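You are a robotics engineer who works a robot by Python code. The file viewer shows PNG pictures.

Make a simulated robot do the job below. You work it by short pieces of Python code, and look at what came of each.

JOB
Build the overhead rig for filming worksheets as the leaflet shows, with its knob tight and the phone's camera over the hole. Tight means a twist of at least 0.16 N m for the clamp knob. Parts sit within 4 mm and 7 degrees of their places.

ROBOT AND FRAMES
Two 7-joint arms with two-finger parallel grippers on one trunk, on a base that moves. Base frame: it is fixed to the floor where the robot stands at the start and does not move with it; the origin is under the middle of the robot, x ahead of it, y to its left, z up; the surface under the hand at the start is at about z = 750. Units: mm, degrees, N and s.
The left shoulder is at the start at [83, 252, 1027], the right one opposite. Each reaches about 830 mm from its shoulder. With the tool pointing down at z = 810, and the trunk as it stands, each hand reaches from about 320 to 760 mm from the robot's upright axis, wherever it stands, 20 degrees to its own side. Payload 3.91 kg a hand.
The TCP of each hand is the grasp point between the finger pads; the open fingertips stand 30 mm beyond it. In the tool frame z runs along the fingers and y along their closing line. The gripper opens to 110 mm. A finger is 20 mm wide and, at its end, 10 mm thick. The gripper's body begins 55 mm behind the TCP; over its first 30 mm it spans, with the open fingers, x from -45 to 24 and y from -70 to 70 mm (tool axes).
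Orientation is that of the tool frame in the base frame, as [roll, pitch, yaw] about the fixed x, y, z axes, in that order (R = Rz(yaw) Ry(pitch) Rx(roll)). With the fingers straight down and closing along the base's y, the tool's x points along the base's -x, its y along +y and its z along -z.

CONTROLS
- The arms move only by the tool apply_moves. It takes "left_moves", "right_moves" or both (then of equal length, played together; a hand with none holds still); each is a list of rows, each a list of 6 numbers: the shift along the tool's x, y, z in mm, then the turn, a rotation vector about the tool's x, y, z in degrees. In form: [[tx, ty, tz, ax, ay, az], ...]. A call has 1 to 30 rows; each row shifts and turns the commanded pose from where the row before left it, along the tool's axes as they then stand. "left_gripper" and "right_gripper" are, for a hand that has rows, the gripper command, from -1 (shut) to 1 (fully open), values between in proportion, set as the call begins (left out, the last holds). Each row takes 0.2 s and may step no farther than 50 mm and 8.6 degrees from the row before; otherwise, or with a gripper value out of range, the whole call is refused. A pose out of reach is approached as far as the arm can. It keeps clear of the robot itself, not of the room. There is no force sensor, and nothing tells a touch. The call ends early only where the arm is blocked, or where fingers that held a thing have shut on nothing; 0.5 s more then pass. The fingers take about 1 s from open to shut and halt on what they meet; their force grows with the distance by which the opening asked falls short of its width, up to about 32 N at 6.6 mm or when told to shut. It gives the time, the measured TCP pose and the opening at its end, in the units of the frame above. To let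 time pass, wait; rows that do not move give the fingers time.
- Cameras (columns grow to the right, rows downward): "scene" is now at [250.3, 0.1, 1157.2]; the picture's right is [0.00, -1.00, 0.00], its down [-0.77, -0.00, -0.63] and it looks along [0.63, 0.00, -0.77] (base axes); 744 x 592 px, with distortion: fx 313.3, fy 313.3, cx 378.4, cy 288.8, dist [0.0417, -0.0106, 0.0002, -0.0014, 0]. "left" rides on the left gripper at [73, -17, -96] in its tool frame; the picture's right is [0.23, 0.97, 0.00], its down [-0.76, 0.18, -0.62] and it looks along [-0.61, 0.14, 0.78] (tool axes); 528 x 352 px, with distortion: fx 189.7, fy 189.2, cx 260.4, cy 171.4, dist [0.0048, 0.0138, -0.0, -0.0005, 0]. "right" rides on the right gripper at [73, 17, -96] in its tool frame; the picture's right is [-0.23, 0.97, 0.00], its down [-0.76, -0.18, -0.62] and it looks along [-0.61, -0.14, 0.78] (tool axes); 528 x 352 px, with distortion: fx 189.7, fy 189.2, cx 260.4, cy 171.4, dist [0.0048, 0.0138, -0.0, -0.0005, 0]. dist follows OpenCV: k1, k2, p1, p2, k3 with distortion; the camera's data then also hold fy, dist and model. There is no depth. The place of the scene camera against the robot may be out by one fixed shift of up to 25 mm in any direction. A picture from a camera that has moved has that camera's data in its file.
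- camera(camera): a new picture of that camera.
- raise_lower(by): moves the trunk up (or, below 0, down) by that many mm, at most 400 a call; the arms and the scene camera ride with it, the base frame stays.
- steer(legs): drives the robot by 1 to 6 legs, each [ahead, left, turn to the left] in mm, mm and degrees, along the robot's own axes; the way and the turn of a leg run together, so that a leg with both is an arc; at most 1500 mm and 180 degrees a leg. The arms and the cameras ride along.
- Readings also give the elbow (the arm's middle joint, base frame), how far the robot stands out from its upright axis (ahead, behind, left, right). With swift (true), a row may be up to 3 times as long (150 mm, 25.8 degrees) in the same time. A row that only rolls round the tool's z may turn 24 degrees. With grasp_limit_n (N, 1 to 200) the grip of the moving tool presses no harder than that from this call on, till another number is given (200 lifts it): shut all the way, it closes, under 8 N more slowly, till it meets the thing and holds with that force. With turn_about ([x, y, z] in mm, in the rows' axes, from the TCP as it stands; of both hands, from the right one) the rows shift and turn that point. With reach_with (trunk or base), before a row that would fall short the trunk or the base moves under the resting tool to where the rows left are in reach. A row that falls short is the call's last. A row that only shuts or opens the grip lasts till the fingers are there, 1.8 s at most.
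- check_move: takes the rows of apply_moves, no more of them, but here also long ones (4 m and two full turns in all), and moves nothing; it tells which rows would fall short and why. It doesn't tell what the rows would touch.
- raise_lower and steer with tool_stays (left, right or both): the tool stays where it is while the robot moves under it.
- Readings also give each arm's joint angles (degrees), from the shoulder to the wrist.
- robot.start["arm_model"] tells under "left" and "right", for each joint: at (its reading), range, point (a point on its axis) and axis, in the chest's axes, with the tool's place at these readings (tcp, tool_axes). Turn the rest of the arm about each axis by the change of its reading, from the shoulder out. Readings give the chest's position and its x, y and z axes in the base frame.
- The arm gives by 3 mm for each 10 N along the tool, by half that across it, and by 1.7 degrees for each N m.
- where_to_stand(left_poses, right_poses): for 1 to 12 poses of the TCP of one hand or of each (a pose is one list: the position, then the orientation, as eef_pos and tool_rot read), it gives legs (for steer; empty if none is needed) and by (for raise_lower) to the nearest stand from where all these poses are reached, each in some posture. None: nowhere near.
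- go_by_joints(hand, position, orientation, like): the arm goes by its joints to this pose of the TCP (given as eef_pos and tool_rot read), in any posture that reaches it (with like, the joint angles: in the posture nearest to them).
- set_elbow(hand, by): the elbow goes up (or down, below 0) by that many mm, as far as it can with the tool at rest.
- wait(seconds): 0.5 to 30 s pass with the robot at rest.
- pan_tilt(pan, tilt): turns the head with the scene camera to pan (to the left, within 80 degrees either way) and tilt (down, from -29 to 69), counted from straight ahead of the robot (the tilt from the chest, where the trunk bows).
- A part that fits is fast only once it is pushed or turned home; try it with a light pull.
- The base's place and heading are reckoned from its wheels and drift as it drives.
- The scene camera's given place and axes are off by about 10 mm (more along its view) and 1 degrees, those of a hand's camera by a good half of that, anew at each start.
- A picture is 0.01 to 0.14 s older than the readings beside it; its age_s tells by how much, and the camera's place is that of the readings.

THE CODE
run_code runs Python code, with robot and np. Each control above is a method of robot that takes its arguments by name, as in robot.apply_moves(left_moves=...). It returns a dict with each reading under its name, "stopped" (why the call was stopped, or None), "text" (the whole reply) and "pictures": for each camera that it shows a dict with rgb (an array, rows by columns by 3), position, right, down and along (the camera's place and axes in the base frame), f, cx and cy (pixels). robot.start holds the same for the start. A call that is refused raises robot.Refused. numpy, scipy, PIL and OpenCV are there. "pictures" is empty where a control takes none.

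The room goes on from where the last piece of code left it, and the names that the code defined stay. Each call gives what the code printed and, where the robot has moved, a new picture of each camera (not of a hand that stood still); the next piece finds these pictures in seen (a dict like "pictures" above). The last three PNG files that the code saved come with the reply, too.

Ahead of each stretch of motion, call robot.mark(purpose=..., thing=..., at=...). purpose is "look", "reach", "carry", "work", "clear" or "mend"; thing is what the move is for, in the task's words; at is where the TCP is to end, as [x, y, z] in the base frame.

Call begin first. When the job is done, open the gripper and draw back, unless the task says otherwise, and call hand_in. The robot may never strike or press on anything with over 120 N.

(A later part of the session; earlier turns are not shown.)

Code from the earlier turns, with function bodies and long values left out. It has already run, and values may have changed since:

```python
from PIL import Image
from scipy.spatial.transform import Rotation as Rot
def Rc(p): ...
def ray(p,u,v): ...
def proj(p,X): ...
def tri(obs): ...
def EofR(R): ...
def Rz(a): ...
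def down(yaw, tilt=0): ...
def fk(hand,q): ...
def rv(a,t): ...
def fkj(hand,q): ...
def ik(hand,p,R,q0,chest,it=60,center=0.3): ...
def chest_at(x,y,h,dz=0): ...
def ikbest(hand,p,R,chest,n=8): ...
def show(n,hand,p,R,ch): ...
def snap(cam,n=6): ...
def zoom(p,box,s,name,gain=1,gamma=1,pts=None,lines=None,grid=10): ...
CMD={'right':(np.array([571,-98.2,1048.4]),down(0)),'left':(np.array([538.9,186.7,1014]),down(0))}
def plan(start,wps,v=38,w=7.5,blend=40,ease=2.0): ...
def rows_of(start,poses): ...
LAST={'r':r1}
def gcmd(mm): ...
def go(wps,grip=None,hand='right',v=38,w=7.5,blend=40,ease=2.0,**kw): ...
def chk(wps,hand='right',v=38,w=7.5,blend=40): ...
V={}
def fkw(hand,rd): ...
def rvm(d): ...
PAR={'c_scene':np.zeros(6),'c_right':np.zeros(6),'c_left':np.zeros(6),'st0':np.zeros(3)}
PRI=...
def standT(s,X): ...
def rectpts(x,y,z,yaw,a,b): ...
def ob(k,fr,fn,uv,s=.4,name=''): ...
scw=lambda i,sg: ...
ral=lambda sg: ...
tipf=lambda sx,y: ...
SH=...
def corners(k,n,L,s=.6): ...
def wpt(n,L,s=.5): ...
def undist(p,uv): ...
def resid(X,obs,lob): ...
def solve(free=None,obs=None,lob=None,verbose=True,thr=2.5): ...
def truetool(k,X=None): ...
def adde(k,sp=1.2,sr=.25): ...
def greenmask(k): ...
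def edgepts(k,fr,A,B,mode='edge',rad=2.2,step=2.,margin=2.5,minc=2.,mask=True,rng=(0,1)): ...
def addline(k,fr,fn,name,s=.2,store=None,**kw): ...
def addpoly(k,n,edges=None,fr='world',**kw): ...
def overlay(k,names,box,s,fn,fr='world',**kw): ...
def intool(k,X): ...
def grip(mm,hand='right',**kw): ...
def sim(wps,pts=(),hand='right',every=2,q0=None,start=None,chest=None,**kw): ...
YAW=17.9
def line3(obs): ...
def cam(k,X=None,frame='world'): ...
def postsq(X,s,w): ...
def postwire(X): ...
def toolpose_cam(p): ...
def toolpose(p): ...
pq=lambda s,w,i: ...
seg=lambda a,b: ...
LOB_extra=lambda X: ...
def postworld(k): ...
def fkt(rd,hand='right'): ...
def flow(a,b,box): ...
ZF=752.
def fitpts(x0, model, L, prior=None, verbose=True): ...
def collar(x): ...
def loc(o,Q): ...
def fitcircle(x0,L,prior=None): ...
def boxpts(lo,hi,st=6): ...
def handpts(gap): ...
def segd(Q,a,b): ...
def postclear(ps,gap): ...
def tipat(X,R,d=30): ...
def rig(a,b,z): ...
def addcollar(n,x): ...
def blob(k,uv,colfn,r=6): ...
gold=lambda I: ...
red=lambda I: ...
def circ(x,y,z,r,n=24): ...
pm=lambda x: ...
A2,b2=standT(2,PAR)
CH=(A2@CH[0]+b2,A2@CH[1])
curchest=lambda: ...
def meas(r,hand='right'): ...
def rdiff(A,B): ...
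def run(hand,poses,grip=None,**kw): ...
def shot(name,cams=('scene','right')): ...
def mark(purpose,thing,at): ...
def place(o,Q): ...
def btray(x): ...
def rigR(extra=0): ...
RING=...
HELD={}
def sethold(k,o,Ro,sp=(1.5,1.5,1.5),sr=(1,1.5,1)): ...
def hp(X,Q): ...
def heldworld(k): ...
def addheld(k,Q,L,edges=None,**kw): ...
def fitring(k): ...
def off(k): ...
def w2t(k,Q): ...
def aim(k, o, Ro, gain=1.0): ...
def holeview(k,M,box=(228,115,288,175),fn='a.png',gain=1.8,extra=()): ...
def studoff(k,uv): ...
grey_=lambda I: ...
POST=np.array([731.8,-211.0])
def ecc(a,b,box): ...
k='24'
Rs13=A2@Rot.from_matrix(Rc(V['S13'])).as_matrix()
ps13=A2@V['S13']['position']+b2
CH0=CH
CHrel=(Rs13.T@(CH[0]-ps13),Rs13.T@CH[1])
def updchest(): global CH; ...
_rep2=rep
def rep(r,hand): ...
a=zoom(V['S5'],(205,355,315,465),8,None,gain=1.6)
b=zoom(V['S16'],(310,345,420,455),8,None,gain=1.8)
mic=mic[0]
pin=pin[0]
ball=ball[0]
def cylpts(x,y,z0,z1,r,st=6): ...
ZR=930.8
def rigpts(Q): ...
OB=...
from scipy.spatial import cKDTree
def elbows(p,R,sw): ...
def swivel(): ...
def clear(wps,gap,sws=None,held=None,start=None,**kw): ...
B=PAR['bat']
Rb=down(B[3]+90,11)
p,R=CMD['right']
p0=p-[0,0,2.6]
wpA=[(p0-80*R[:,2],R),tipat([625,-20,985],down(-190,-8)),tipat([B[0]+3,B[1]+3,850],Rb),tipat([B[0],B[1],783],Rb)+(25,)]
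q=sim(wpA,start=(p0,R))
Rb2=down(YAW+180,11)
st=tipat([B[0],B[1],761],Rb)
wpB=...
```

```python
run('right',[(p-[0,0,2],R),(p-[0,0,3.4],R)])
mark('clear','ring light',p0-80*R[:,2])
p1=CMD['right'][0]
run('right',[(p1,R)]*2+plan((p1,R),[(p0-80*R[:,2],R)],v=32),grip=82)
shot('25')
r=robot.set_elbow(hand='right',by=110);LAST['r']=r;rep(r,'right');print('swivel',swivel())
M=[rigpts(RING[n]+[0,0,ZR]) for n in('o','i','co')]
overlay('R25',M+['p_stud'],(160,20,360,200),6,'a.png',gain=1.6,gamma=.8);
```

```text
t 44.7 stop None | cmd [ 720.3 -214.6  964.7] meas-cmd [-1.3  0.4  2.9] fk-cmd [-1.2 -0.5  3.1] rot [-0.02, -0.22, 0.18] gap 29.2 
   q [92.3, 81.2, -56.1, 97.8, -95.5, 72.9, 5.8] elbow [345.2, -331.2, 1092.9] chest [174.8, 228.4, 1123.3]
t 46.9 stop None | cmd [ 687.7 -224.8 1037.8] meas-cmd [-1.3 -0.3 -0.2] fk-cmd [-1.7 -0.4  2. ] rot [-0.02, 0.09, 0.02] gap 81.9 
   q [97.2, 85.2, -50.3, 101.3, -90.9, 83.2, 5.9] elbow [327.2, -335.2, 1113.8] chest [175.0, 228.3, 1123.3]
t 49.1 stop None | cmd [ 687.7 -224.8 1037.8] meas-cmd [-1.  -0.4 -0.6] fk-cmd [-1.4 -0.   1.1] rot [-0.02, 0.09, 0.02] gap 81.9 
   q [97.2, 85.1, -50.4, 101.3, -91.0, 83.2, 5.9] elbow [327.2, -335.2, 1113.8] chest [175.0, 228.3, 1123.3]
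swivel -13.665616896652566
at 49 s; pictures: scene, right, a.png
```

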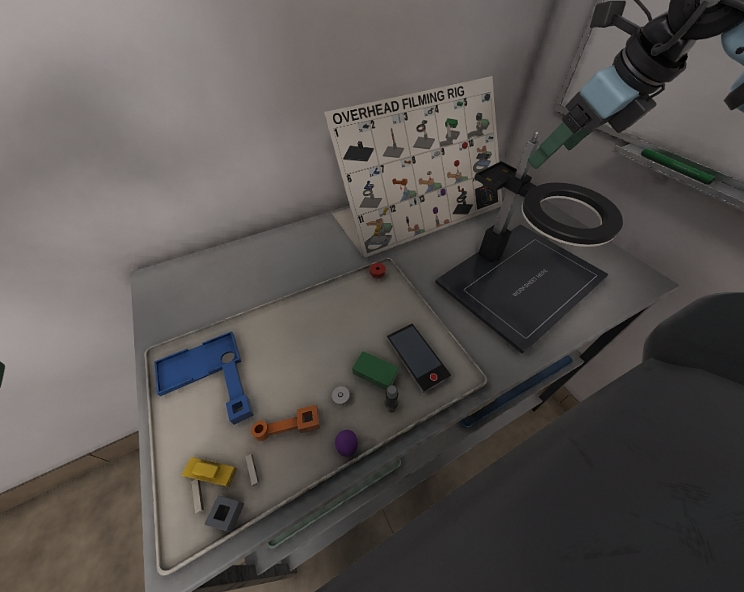

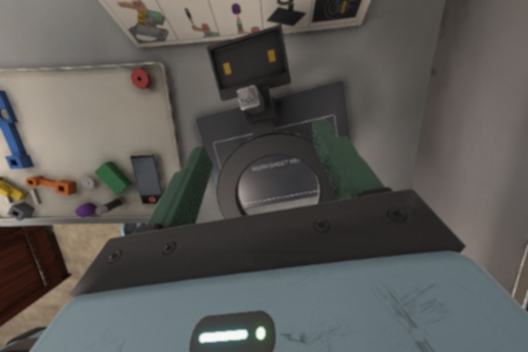

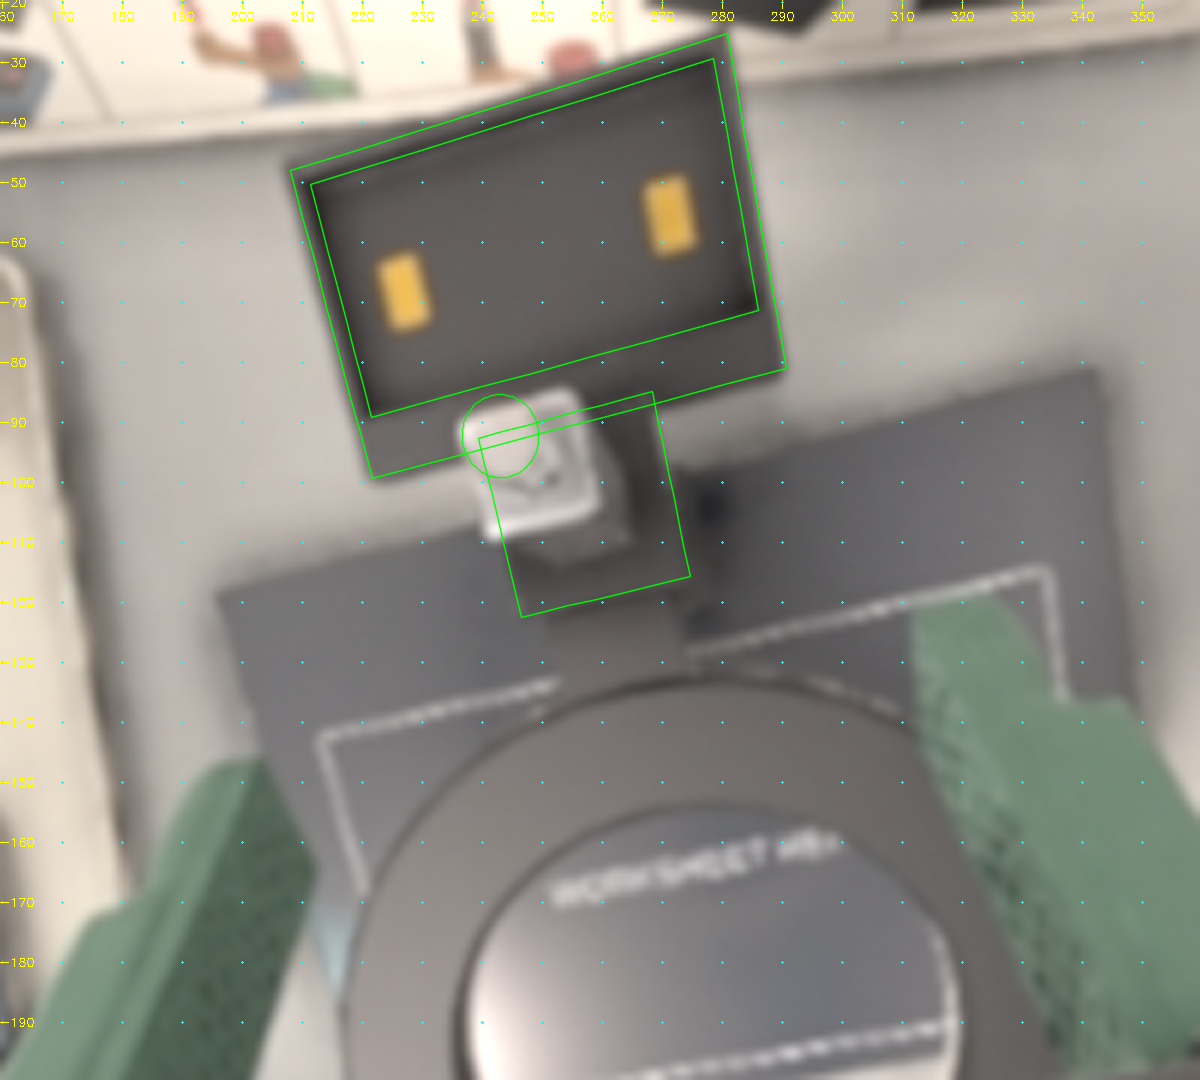

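```python
print(LAST['r']['text'])
```

```text
time: 49.1
left_eef_pos: [484.7, 460.0, 1104.5]
left_tool_rot: [180.0, 0.0, -171.9]
left_finger_gap: 110.0
left_joint angles: [124.1, 42.2, -61.5, 119.7, 111.0, -115.2, 83.4]
left_elbow: [387.9, 719.4, 1152.5]
right_eef_pos: [683.5, -224.4, 1037.2]
right_tool_rot: [179.9, -25.2, 17.6]
right_finger_gap: 81.9
right_joint angles: [97.2, 85.1, -50.4, 101.3, -91.0, 83.2, 5.9]
right_elbow: [327.2, -335.2, 1113.8]
right hand out of reach, approached as far as the arm can: row 1
trunk travel left (down, up): [-378.0, 136.0]
robot x, y, heading: [125.3, 219.6, 8.4]
stands out: [536.0, 298.0, 531.0, 643.0]
chest position: [175.0, 228.3, 1123.3]
chest axes: [[0.8689, 0.122, -0.4797], [-0.139, 0.9903, 0.0], [0.4751, 0.0667, 0.8774]]
head pan, tilt: [-28.0, 51.0]
at 49 s; pictures: none, as the robot has not moved
```

```python
wpA=[tipat([630,-40,990],down(-190,-8)),tipat([B[0]+8,B[1]-8,895],Rb)]
clear(wpA,82,sws=(-45,-30,-15,0))
mark('reach','battery',tipat([B[0],B[1],761],Rb)[0])
go(wpA);print('swivel',swivel())
shot('26')
```

```text
hand {'fing/post': 23}
  swivel -45 arm clearance 20 at 22/35
  swivel -30 arm clearance 16 at 34/35
  swivel -15 arm clearance 44 at 34/35
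  swivel 0 arm clearance 102 at 34/35
t 52.1 stop None | cmd [569.9 119.4 924.4] meas-cmd [-0.2 -0.5 -1.3] fk-cmd [-0.8 -0.3  0.3] rot [-0.14, 0.0, -0.13] gap 81.9 
   q [103.1, 44.8, -71.9, 118.2, -87.7, 94.7, 127.6] elbow [504.6, -198.1, 1053.7] chest [175.2, 228.2, 1122.7]
swivel -13.123650549126406
at 52 s; pictures: scene, right
```

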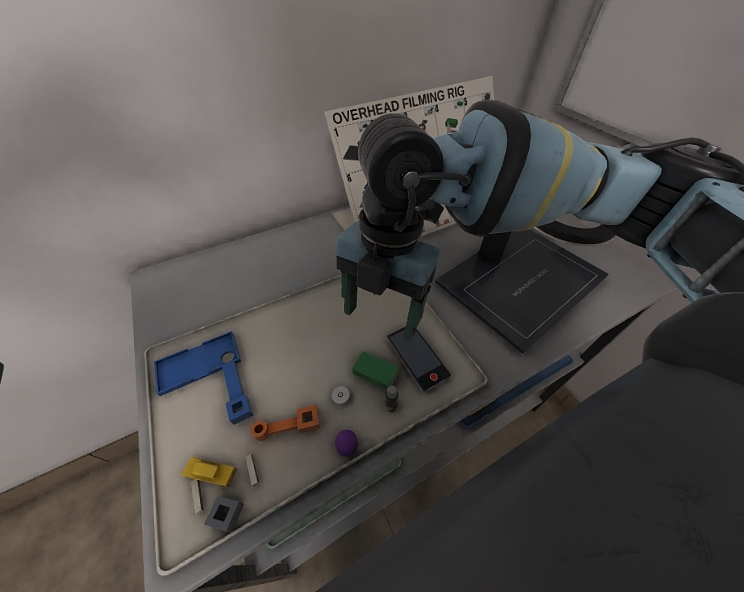

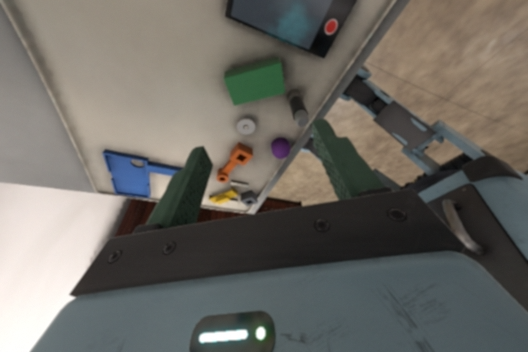

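```python
r=robot.set_elbow(hand='right',by=130);LAST['r']=r;rep(r,'right');print('swivel',swivel());print([l for l in r['text'].split('\n') if 'reach' in l])
```

```text
t 53.9 stop None | cmd [569.9 119.4 924.4] meas-cmd [-0.   0.3  0.4] fk-cmd [-1.6 -0.4  0.2] rot [-0.0, 0.0, -0.05] gap 81.9 
   q [137.2, 43.7, -113.3, 118.2, -73.2, 68.6, 123.1] elbow [504.7, -190.4, 1188.2] chest [175.5, 228.2, 1125.7]
swivel 16.912343797265237
[]
at 54 s; pictures: scene
```

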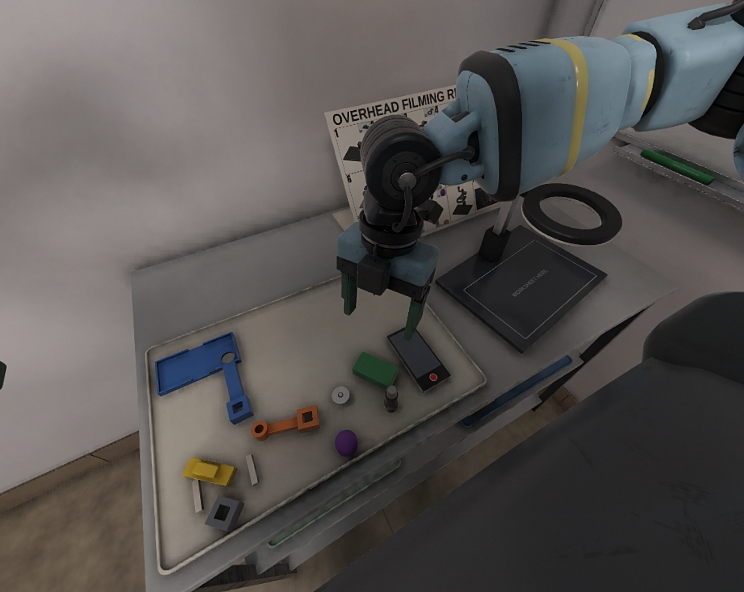

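```python
go([tipat([B[0]+.5,B[1],800],Rb),tipat([B[0]-.3,B[1]+.8,761.3],Rb)+(16,)],blend=20);print('swivel',swivel())
shot('27')
bb=SH['bat'](PAR)
overlay('R27',['bat',bb*[1,1,0]+[0,0,ZF],'scr'],(150,30,400,230),6,'a.png',gain=1.4,gamma=.8);
```

```text
t 55.7 stop None | cmd [561.6 128.2 790.7] meas-cmd [ 0.5 -0.2 -0. ] fk-cmd [ 0.6 -0.4  1.1] rot [-0.0, 0.0, -0.05] gap 81.9 
   q [123.8, 38.3, -121.2, 114.0, -88.5, 55.8, 126.9] elbow [525.2, -165.1, 1117.8] chest [175.6, 226.9, 1123.0]
swivel 19.693965108251444
at 56 s; pictures: scene, right, a.png
```

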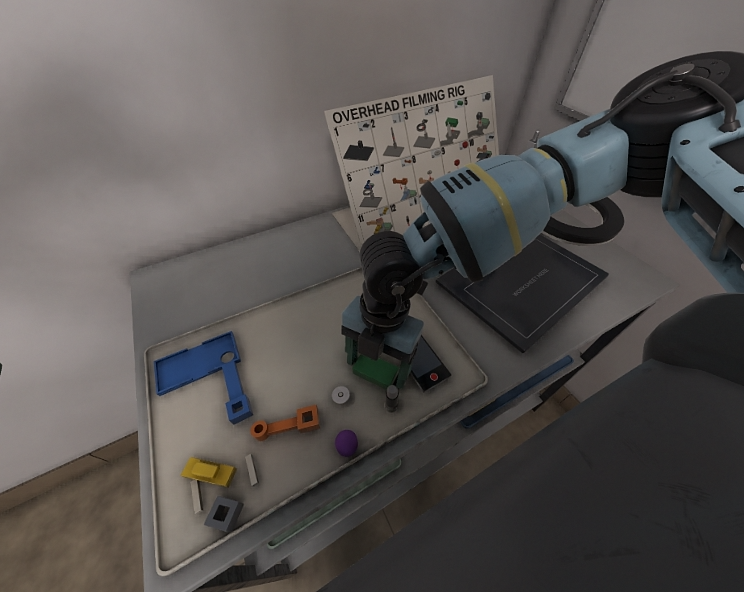

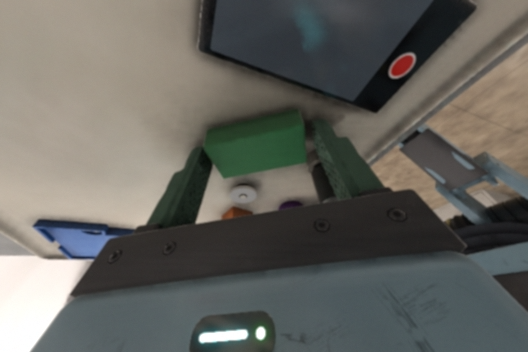

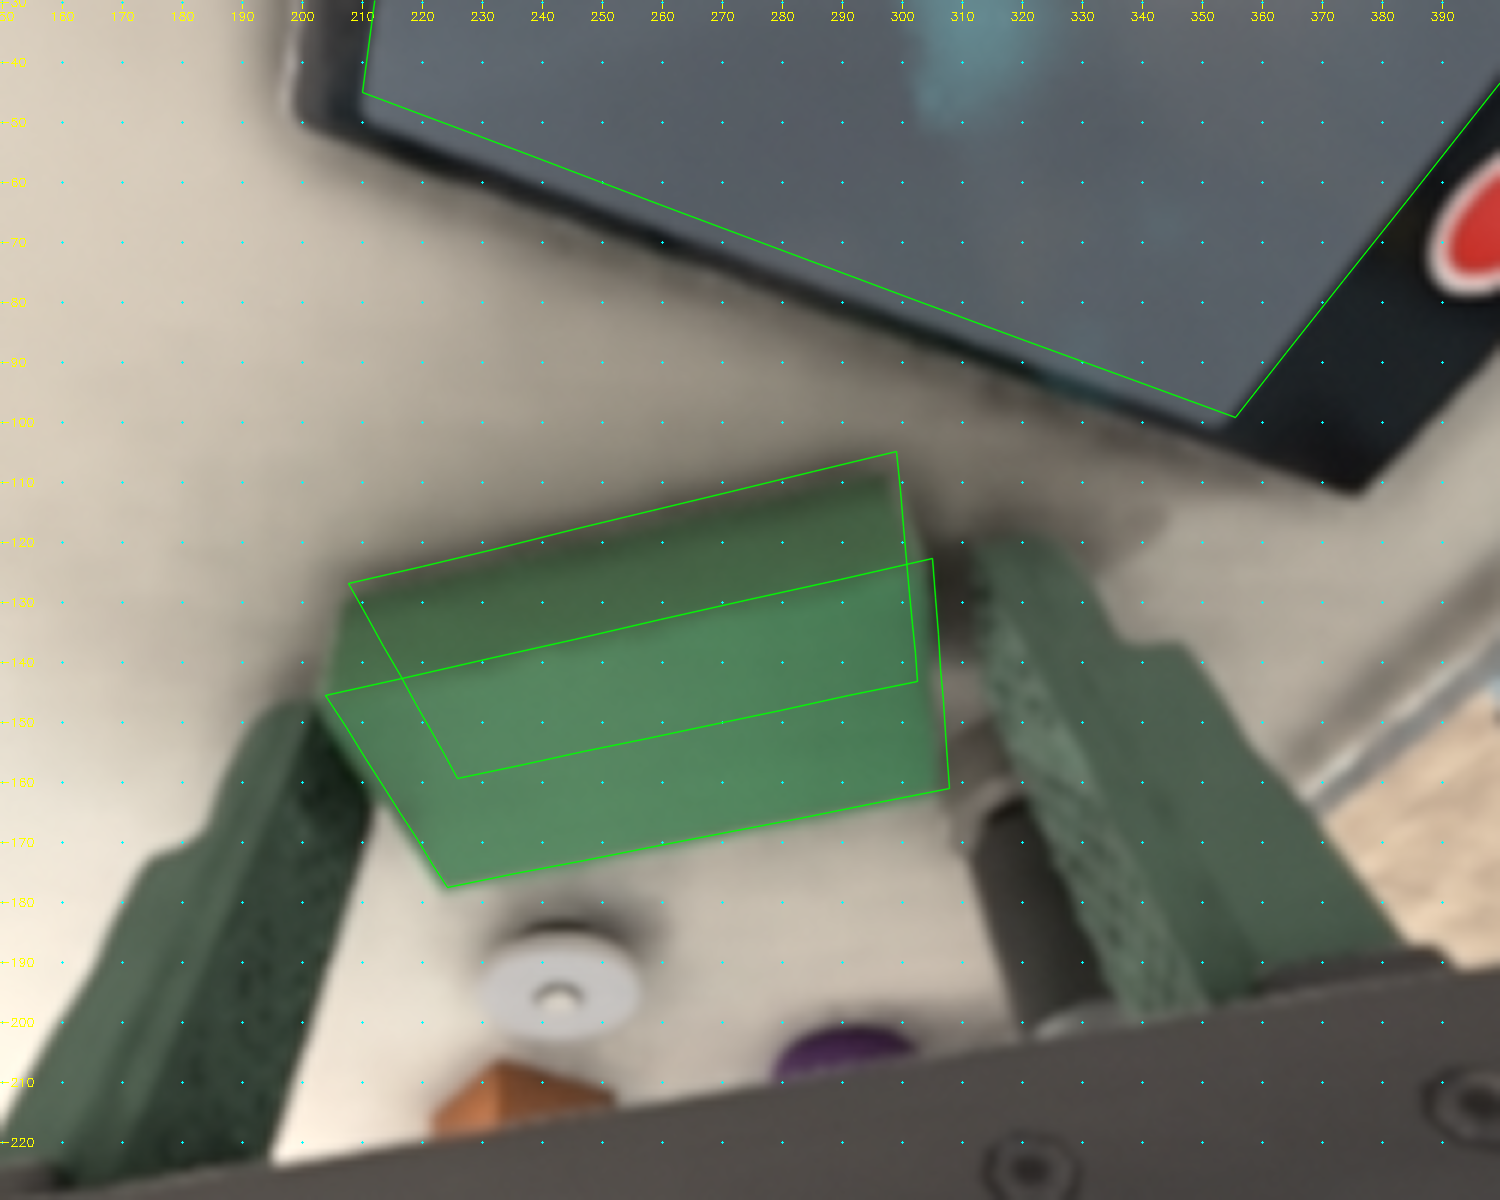

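```python
grip(0)
shot('28')
assert 64<LAST['r']['right_finger_gap']<72
tb=762.3-ZF
wpB=[tipat([B[0],B[1],845],Rb),tipat(rig(55,115,1005),down(YAW+168,11)),tipat(rig(47,0,992),Rb2),tipat(rig(44.7,0,ZR+10.2+9+tb-1),Rb2)+(14,)]
p,R=CMD['right'];heldB=(place([B[0],B[1],ZF,B[3]],boxpts([-35,-19,0],[35,19,21],5))-p)@R
clear(wpB,69,held=heldB)
mark('carry','battery',tipat(rig(44.7,0,ZR+5+tb),Rb2)[0])
go(wpB);print('swivel',swivel())
shot('29')
overlay('R29',M+['p_stud'],(170,70,350,220),8,'a.png',gain=1.6,gamma=.8);
```

```text
t 56.7 stop None | cmd [561.6 128.2 790.7] meas-cmd [ 0.5 -0.1  0.1] fk-cmd [ 0.1 -0.8  1.2] rot [-0.0, 0.0, 0.05] gap 69.4 
   q [123.8, 38.4, -121.2, 114.1, -88.5, 55.8, 126.9] elbow [526.3, -167.9, 1121.7] chest [175.6, 226.9, 1123.0]
hand {'fing/post': 30, 'body/post': 22, 'held/post': 20, 'fing/ring': 17, 'held/ring': 9, 'fing/mic': 18, 'held/mic': 13}
  swivel 5 arm clearance 54 at 0/48
  swivel 20 arm clearance 76 at 47/48
  swivel 35 arm clearance 82 at 47/48
t 60.7 stop None | cmd [ 779.8 -195.5  988.7] meas-cmd [ 1.2 -1.1 -0.4] fk-cmd [-1.1 -0.6 -0.9] rot [0.0, 0.32, -0.07] gap 69.4 
   q [132.8, 45.5, -109.6, 47.7, -78.2, 100.9, -9.5] elbow [503.3, -202.4, 1170.2] chest [174.7, 227.8, 1125.7]
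swivel 12.756948893885438
at 61 s; pictures: scene, right, a.png
```

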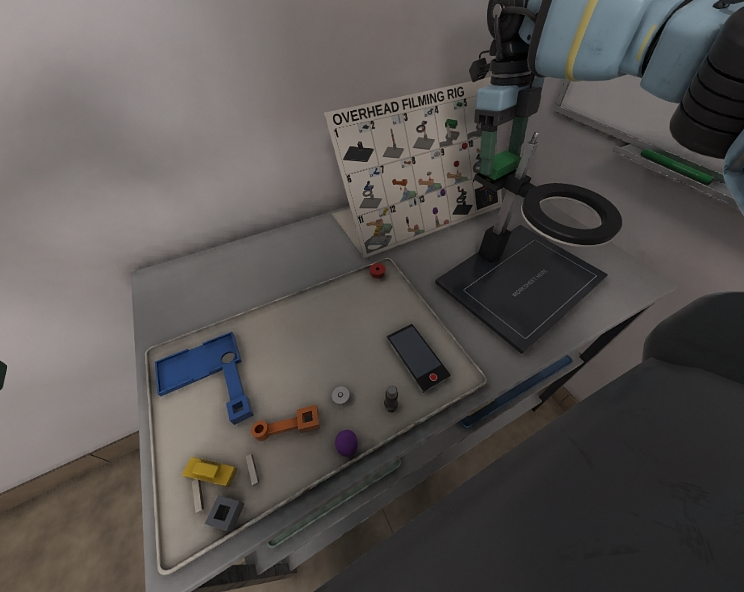

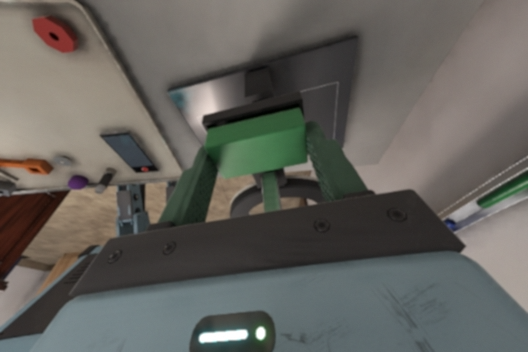

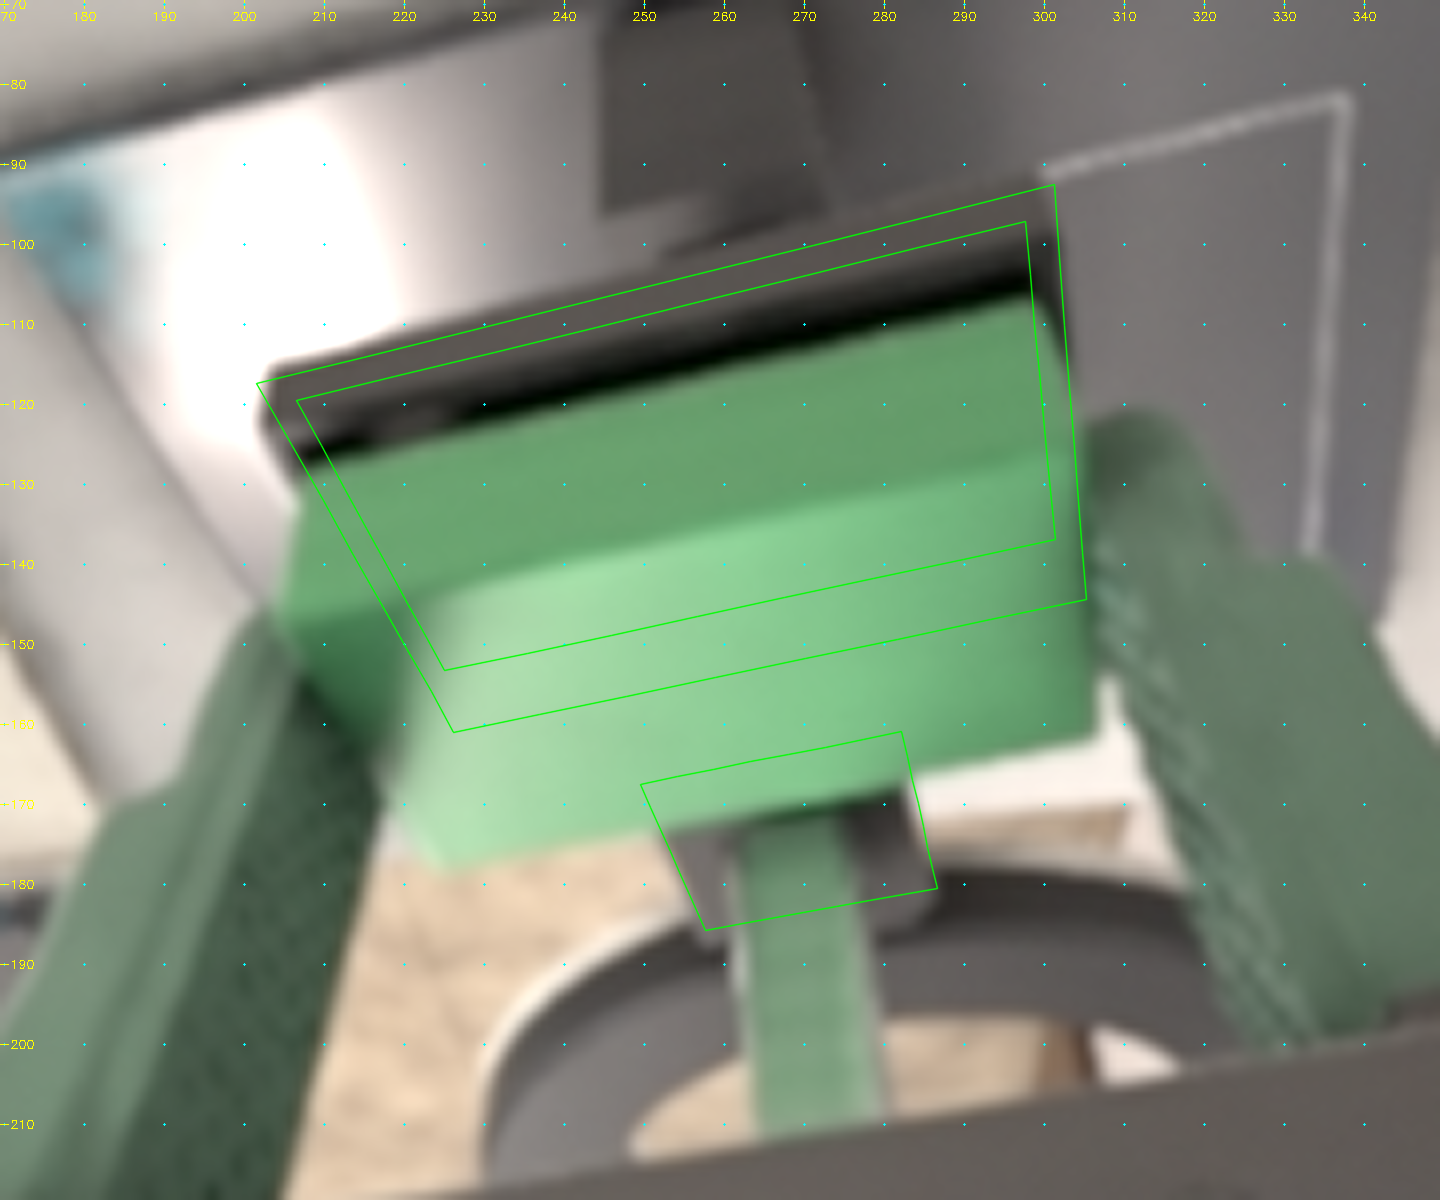

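```python
def wp_(X,n,Q): return X[n][:3]+np.array(Q)@(Rz(YAW)@rvm(X[n][3:])).T
def addw(k,n,Q,L,edges=None,**kw):
    for i in (range(len(Q)) if edges is None else edges): addline(k,'world',(lambda X,i=i,Q=Q:wp_(X,n,Q[[i,(i+1)%len(Q)]])),n+'%d'%i,store=L,**kw)
PAR['ringw']=np.r_[POST,ZR+.4,0,-1.2,0];PRI['ringw']=(PAR['ringw'].copy(),np.array([1,1,1,.7,1,1.5]))
adde('R25',.7,.2);adde('R29',.7,.2);L=[];O=[]
addpoly('R25','rect',[3],mode='ridge',s=.15,store=L,rng=(0,.4));addpoly('R25','rect',[3],mode='ridge',s=.15,store=L,rng=(.7,1));addpoly('R25','scr',rad=1.3,s=.3,store=L);addpoly('R25','bat',rad=1.3,s=.3,store=L,mask=False)
addpoly('R25','rect',[0],mode='ridge',s=.15,store=L,rng=(0,.35));addpoly('R25','rect',[2],mode='ridge',s=.15,store=L,rng=(.75,1))
addpoly('R29','rect',[3],mode='ridge',s=.15,store=L,rng=(0,.22));addpoly('R29','rect',[2],mode='ridge',s=.15,store=L,rng=(.4,1));addpoly('R29','scr',rad=1.3,s=.3,store=L)
O.append(('R29','world',lambda X:X['knob'],np.array([55.3,36.5]),.6,'knob'))
for i in(0,1): O.append(('R25','world',(lambda X,i=i:wp_(X,'ringw',RING['g'][i])),np.array(blob('R25',proj(cam('R25'),wp_(PAR,'ringw',RING['g'][i]))[0],gold,11)),.2,'g'))
RING['ob']=RING['o']*[1,1,0]
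addw('R25','ringw',RING['o'],L,s=.4)
addw('R29','ringw',RING['ob'],L,[3],s=.4,rng=(.55,1),rad=3)
O.append(('R29','world',lambda X:wp_(X,'ringw',RING['ob'][0]),np.array([203,115]),.6,'c'))
O.append(('R29','world',lambda X:wp_(X,'ringw',RING['o'][0]),np.array([201.2,121.5]),.7,'c'))
O.append(('R29','world',lambda X:wp_(X,'ringw',RING['ob'][3]),np.array([299.2,90.5]),.7,'c'))
O.append(('R29','world',lambda X:wp_(X,'ringw',RING['co'][1]),np.array([257.3,188.3]),.7,'c'))
O.append(('R29','world',lambda X:wp_(X,'ringw',RING['co'][2]),np.array([286.7,183.7]),.7,'c'))
solve(['ringw','e_R25','e_R29'],O,L)
BAT={'t':rectpts(0,0,21,0,37.4,69.4),'b':rectpts(0,0,0.4,0,37.4,69.4)}
sethold('R28',[B[0]-.6,B[1]+1,ZF],Rz(B[3]-90),(1.5,.5,1.2),(.4,.5,.5))
L2=[];addheld('R29',BAT['t'],L2,[1,3],mask=False,s=.3);addheld('R29',BAT['b'],L2,[3],mask=False,s=.3);addheld('R29',BAT['t'],L2,[0],mask=False,s=.3,rng=(0,.6));addheld('R29',BAT['t'],L2,[2],mask=False,s=.3,rng=(0,.25))
O2=[('R29','right',(lambda X,Q=Q:hp(X,Q)),np.array(uv),.7,'c') for Q,uv in[(BAT['b'][0],(207.3,128)),(BAT['b'][3],(299.5,105.7)),(BAT['t'][1],(224.2,179)),(BAT['t'][2],(307,162))]]
solve(['h'],O2,L2)
def rel(k,n,o=(0,0,0)):
    a,A=heldworld(k);Rw=Rz(YAW)@rvm(PAR[n][3:]);print('held in',n,np.round(Rw.T@(a-PAR[n][:3])-o,2).tolist(),np.round(EofR(Rw.T@A),2).tolist())
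rel('R29','ringw',(44.5,0,5))
overlay('R29',[w2t('R29',wp_(PAR,'ringw',RING[n])) for n in('o','i','ob','co')]+[hp(PAR,BAT[n]) for n in BAT],(170,70,350,220),8,'a.png',fr='right',gain=1.6,gamma=.8);
```

```text
rms 0.94 74
  ringw [731.28, -210.78, 932.56, -0.18, -2.11, -0.17] +- [0.32, 0.35, 0.6, 0.49, 0.64, 0.26]
  e_R25 [-0.26, -0.12, -0.56, 0.0, -0.02, 0.09] +- [0.5, 0.41, 0.39, 0.07, 0.1, 0.06]
  e_R29 [0.2, 0.12, -0.66, -0.02, -0.16, 0.1] +- [0.44, 0.4, 0.45, 0.07, 0.12, 0.08]
  bad: [('R29', 'knob', [-2.4, 0.5]), ('R25', 'ringw1', [1.7, 1.4])]
rms 1.02 22
  h [1.13, -0.39, 39.74, 0.08, -1.86, -0.05] +- [0.38, 0.2, 0.55, 0.34, 0.55, 0.34]
  bad: []
held in ringw [-0.22, -0.04, 9.0] [0.25, 0.43, 0.14]
at 61 s; pictures: a.png
```

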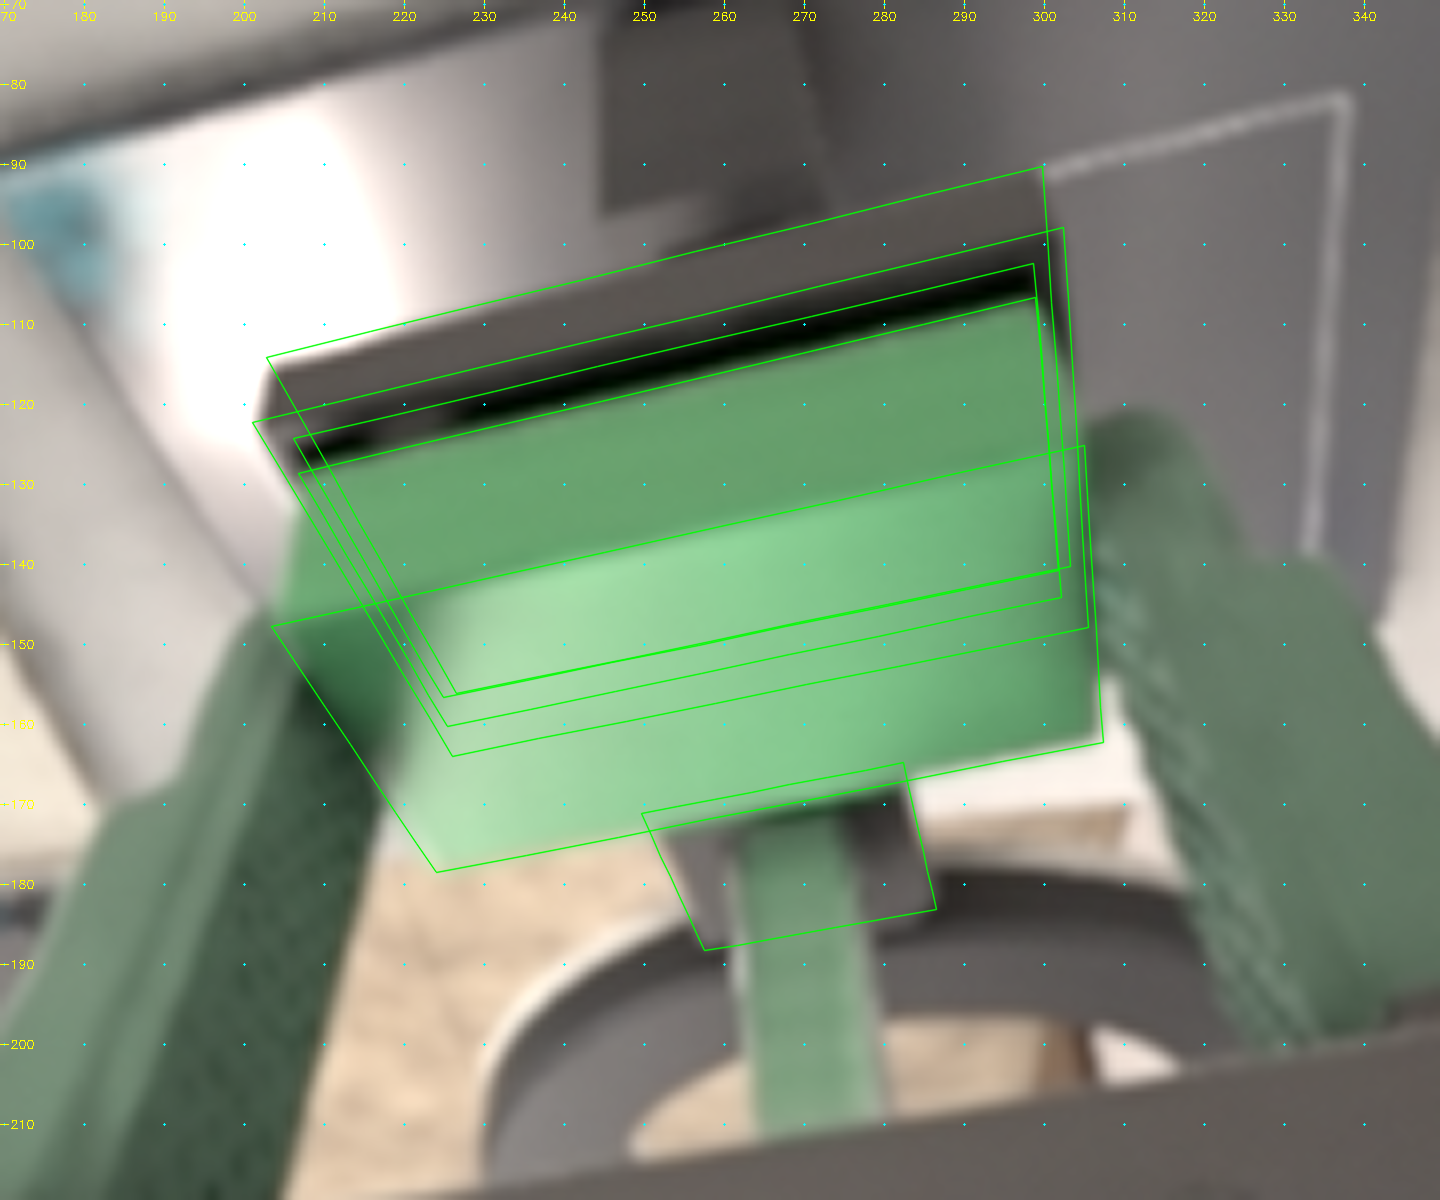

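```python
p,R=CMD['right']
go([(p+[0.1,0,-9],R)],v=3,ease=1)
shot('30');V['R30']['e']='e_R29';rel('R30','ringw',(44.5,0,5))
print('ring',ecc('S29','S30',(540,200,630,248)),'plate',ecc('S29','S30',(440,255,612,355)))
zoom(V['R30'],(170,70,350,220),8,'a.png',gain=1.6,gamma=.8);
```

```text
t 61.9 stop None | cmd [ 779.9 -195.5  979.7] meas-cmd [-0.6 -1.4  0.2] fk-cmd [-1.4 -1.4 -0.1] rot [0.0, 0.32, -0.17] gap 69.4 
   q [132.0, 45.7, -109.6, 47.9, -78.2, 100.1, -9.3] elbow [505.5, -197.2, 1167.3] chest [174.6, 227.8, 1125.7]
held in ringw [-0.82, -0.58, 0.9] [0.25, 0.43, 0.04]
ring (-0.12, -0.0, 0.998) plate (-0.06, -0.04, 1.0)
at 62 s; pictures: scene, right, a.png
```

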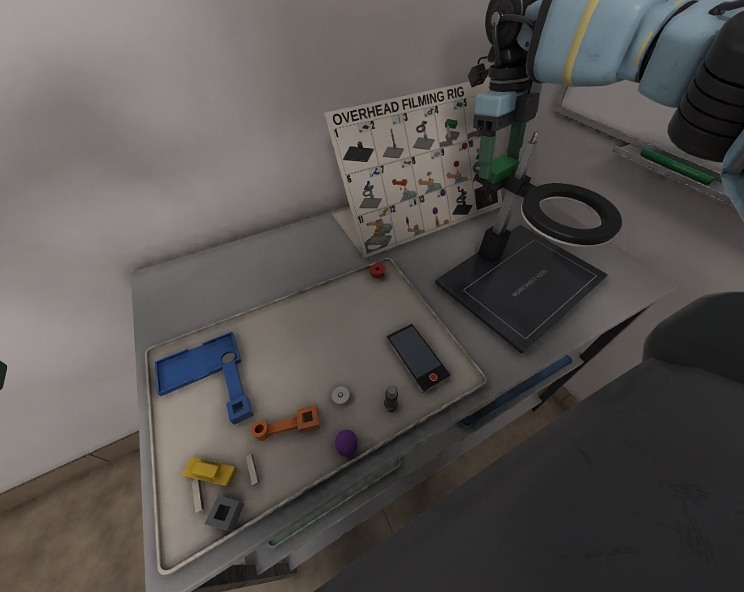

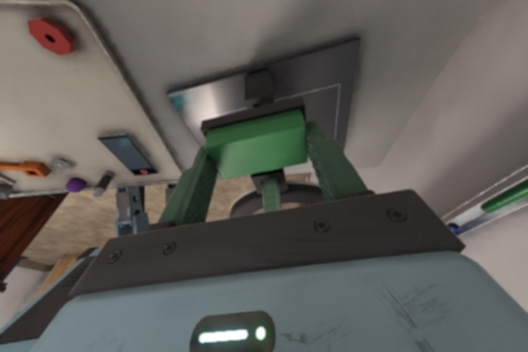

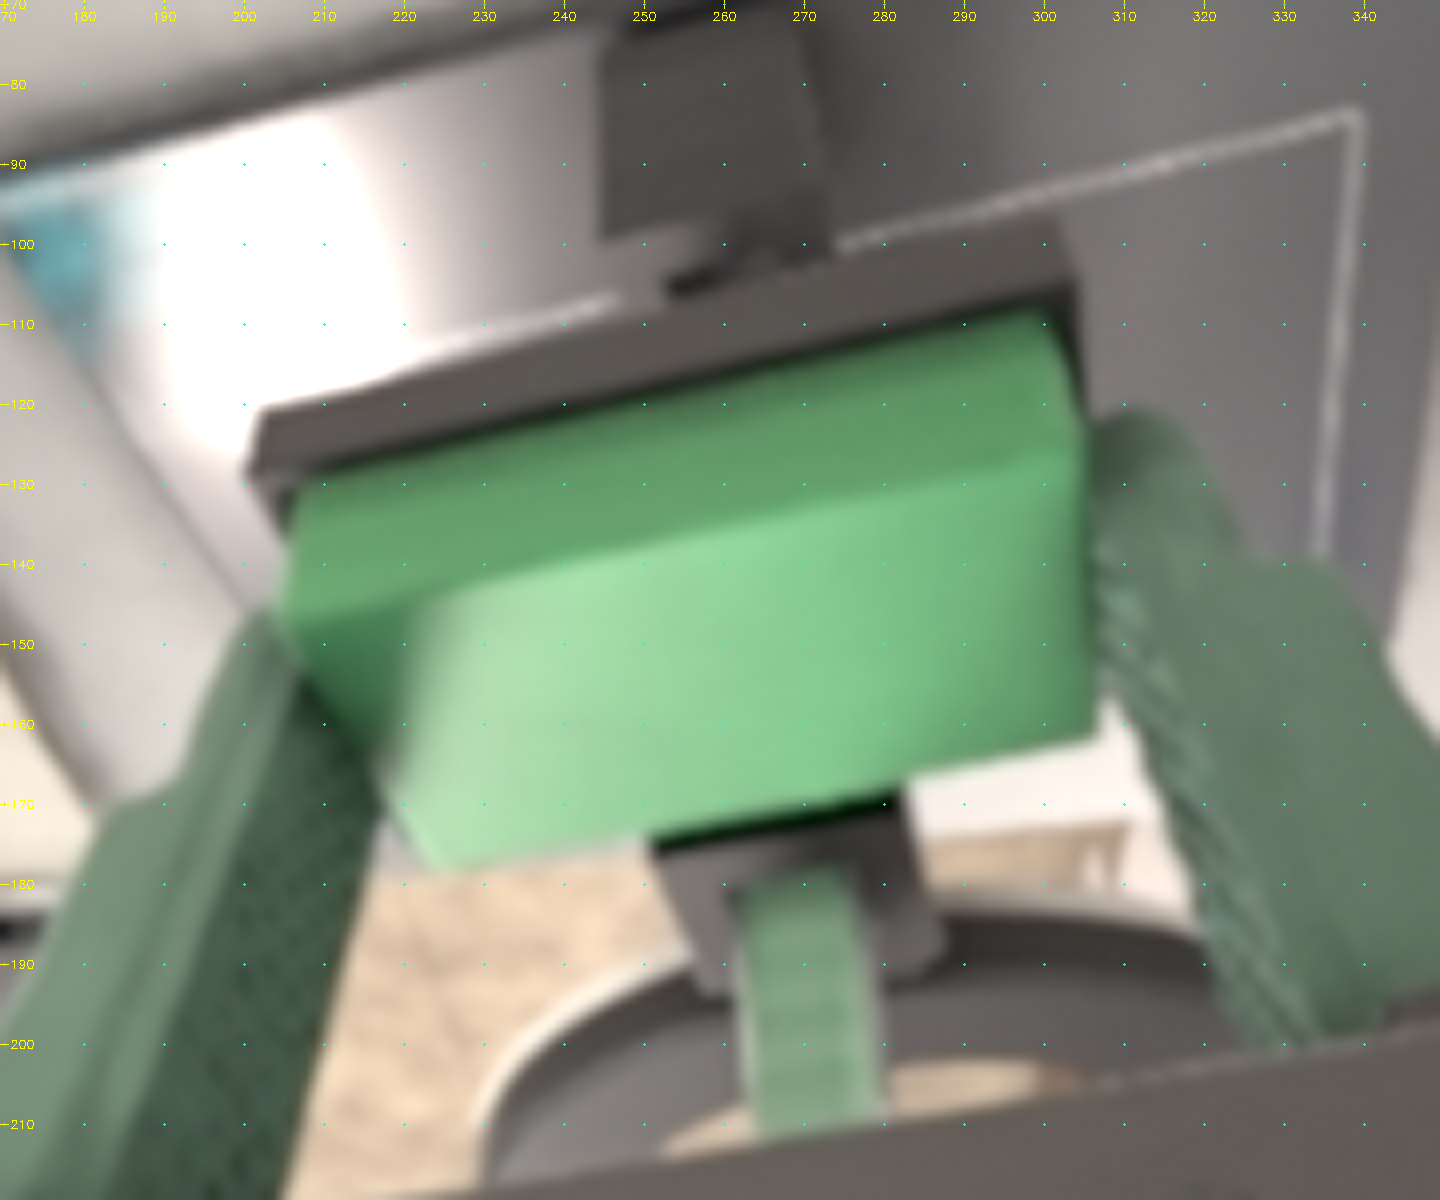

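```python
p,R=CMD['right'];mark('work','battery',p-[0,0,4])
go([(p+[0,0,-7.5],R)],v=3,ease=1)
shot('31');V['R31']['e']='e_R29';rel('R31','ringw',(44.5,0,5))
print('ring',ecc('S29','S31',(540,200,630,248)),'plate',ecc('S29','S31',(440,255,612,355)),'bat',flow('R29','R31',(215,160,245,182)),'tray',flow('R30','R31',(195,115,206,130)))
zoom(V['R31'],(170,70,350,220),8,'a.png',gain=1.6,gamma=.8);
```

```text
t 63.0 stop None | cmd [ 779.9 -195.5  972.2] meas-cmd [ 0.9 -0.5  2.7] fk-cmd [-1.2  0.2  2.2] rot [-0.0, -0.0, -0.05] gap 69.4 
   q [131.5, 45.9, -109.5, 48.6, -78.4, 99.3, -8.9] elbow [505.1, -199.9, 1160.5] chest [174.3, 228.0, 1125.8]
held in ringw [-0.42, 0.39, -4.87] [0.09, 0.23, 0.11]
ring (1.21, -3.46, 0.95) plate (-0.07, -0.02, 0.999) bat (-0.5, 2.67, 0.97) tray (-0.17, 1.83, 1.0)
at 63 s; pictures: scene, right, a.png
```

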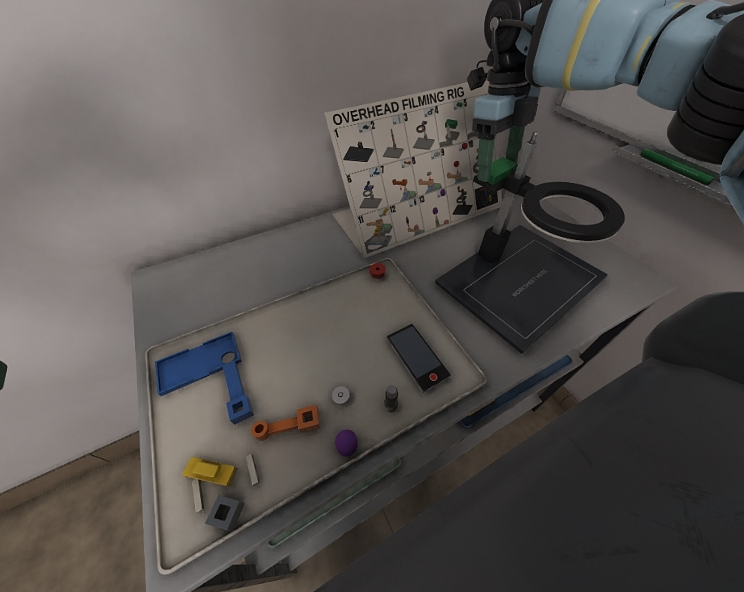

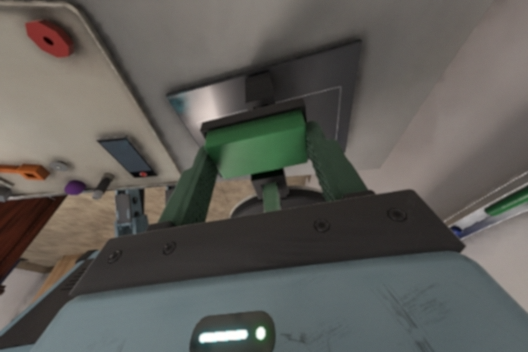

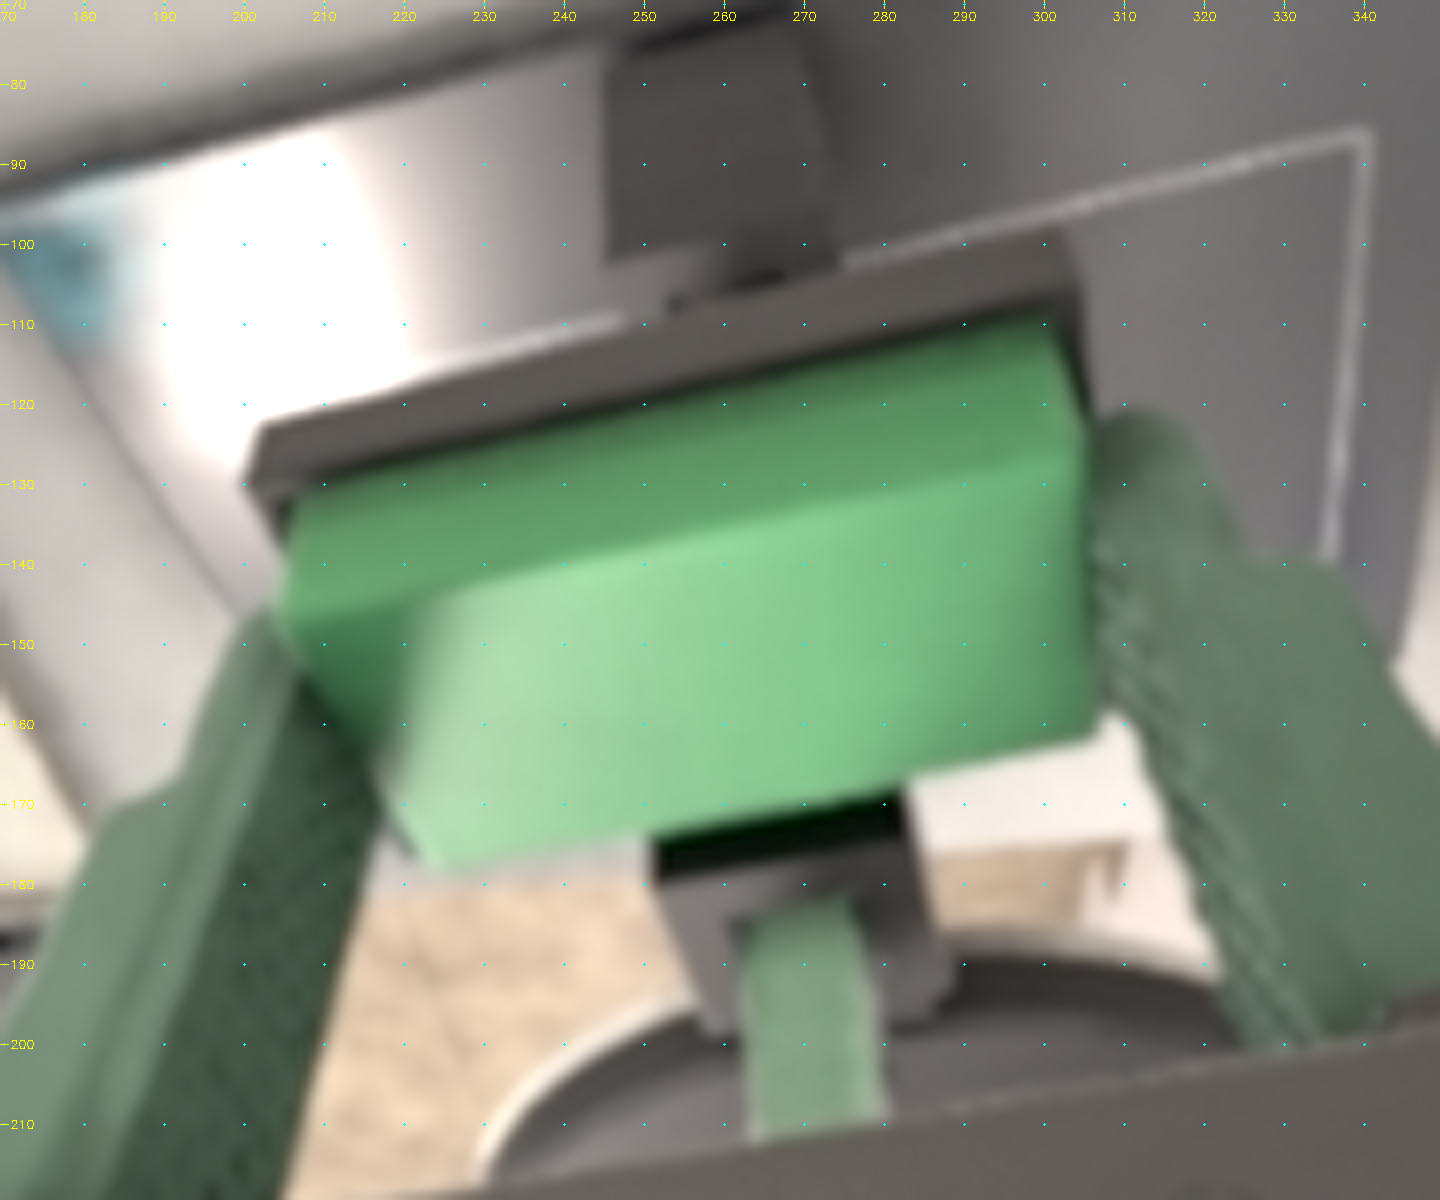

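```python
def batdepth(k,a,b):
    c=cam(k,PAR,'right');Rh=HELD['R0']@rvm(PAR['h'][3:]);o=Rh.T@(c['position']-PAR['h'][:3])
    for uv in(a,b):
        d=Rh.T@ray(c,*uv);print(k,'tray far bottom corner in battery frame',o+d*(22.1-o[0])/d[0])
batdepth('R30',(202,120.5),(301.5,96));batdepth('R31',(201.7,122.3),(302.2,97.7))
p,R=CMD['right']
run('right',[(p+[0,0,z],R) for z in(-1.5,-3,-3,-3,0,4,7.5,9.5)])
shot('32');V['R32']['e']='e_R29';rel('R32','ringw',(44.5,0,5))
print('ring',ecc('S29','S32',(540,200,630,248)),'plate',ecc('S29','S32',(440,255,612,355)),'tray',flow('R31','R32',(195,117,206,132)))
zoom(V['R32'],(170,70,350,220),8,'a.png',gain=1.6,gamma=.8);
```

```text
R30 tray far bottom corner in battery frame [22.1 37.8 -6.3]
R30 tray far bottom corner in battery frame [ 22.1 -38.   -6.3]
R31 tray far bottom corner in battery frame [22.1 37.8 -4.1]
R31 tray far bottom corner in battery frame [ 22.1 -38.   -4.1]
t 64.8 stop None | cmd [ 779.9 -195.5  981.7] meas-cmd [-0.2 -0.5  0.8] fk-cmd [-1.1 -1.5  0.4] rot [0.16, 0.16, -0.09] gap 69.4 
   q [133.4, 45.5, -112.2, 48.0, -76.4, 99.4, -9.5] elbow [503.4, -201.0, 1169.6] chest [174.8, 227.8, 1125.2]
held in ringw [-0.49, -0.34, 3.02] [0.27, 0.29, 0.07]
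ring (0.29, -0.23, 0.997) plate (0.2, -0.14, 0.999) tray (0.33, -2.67, 1.0)
at 65 s; pictures: scene, right, a.png
```

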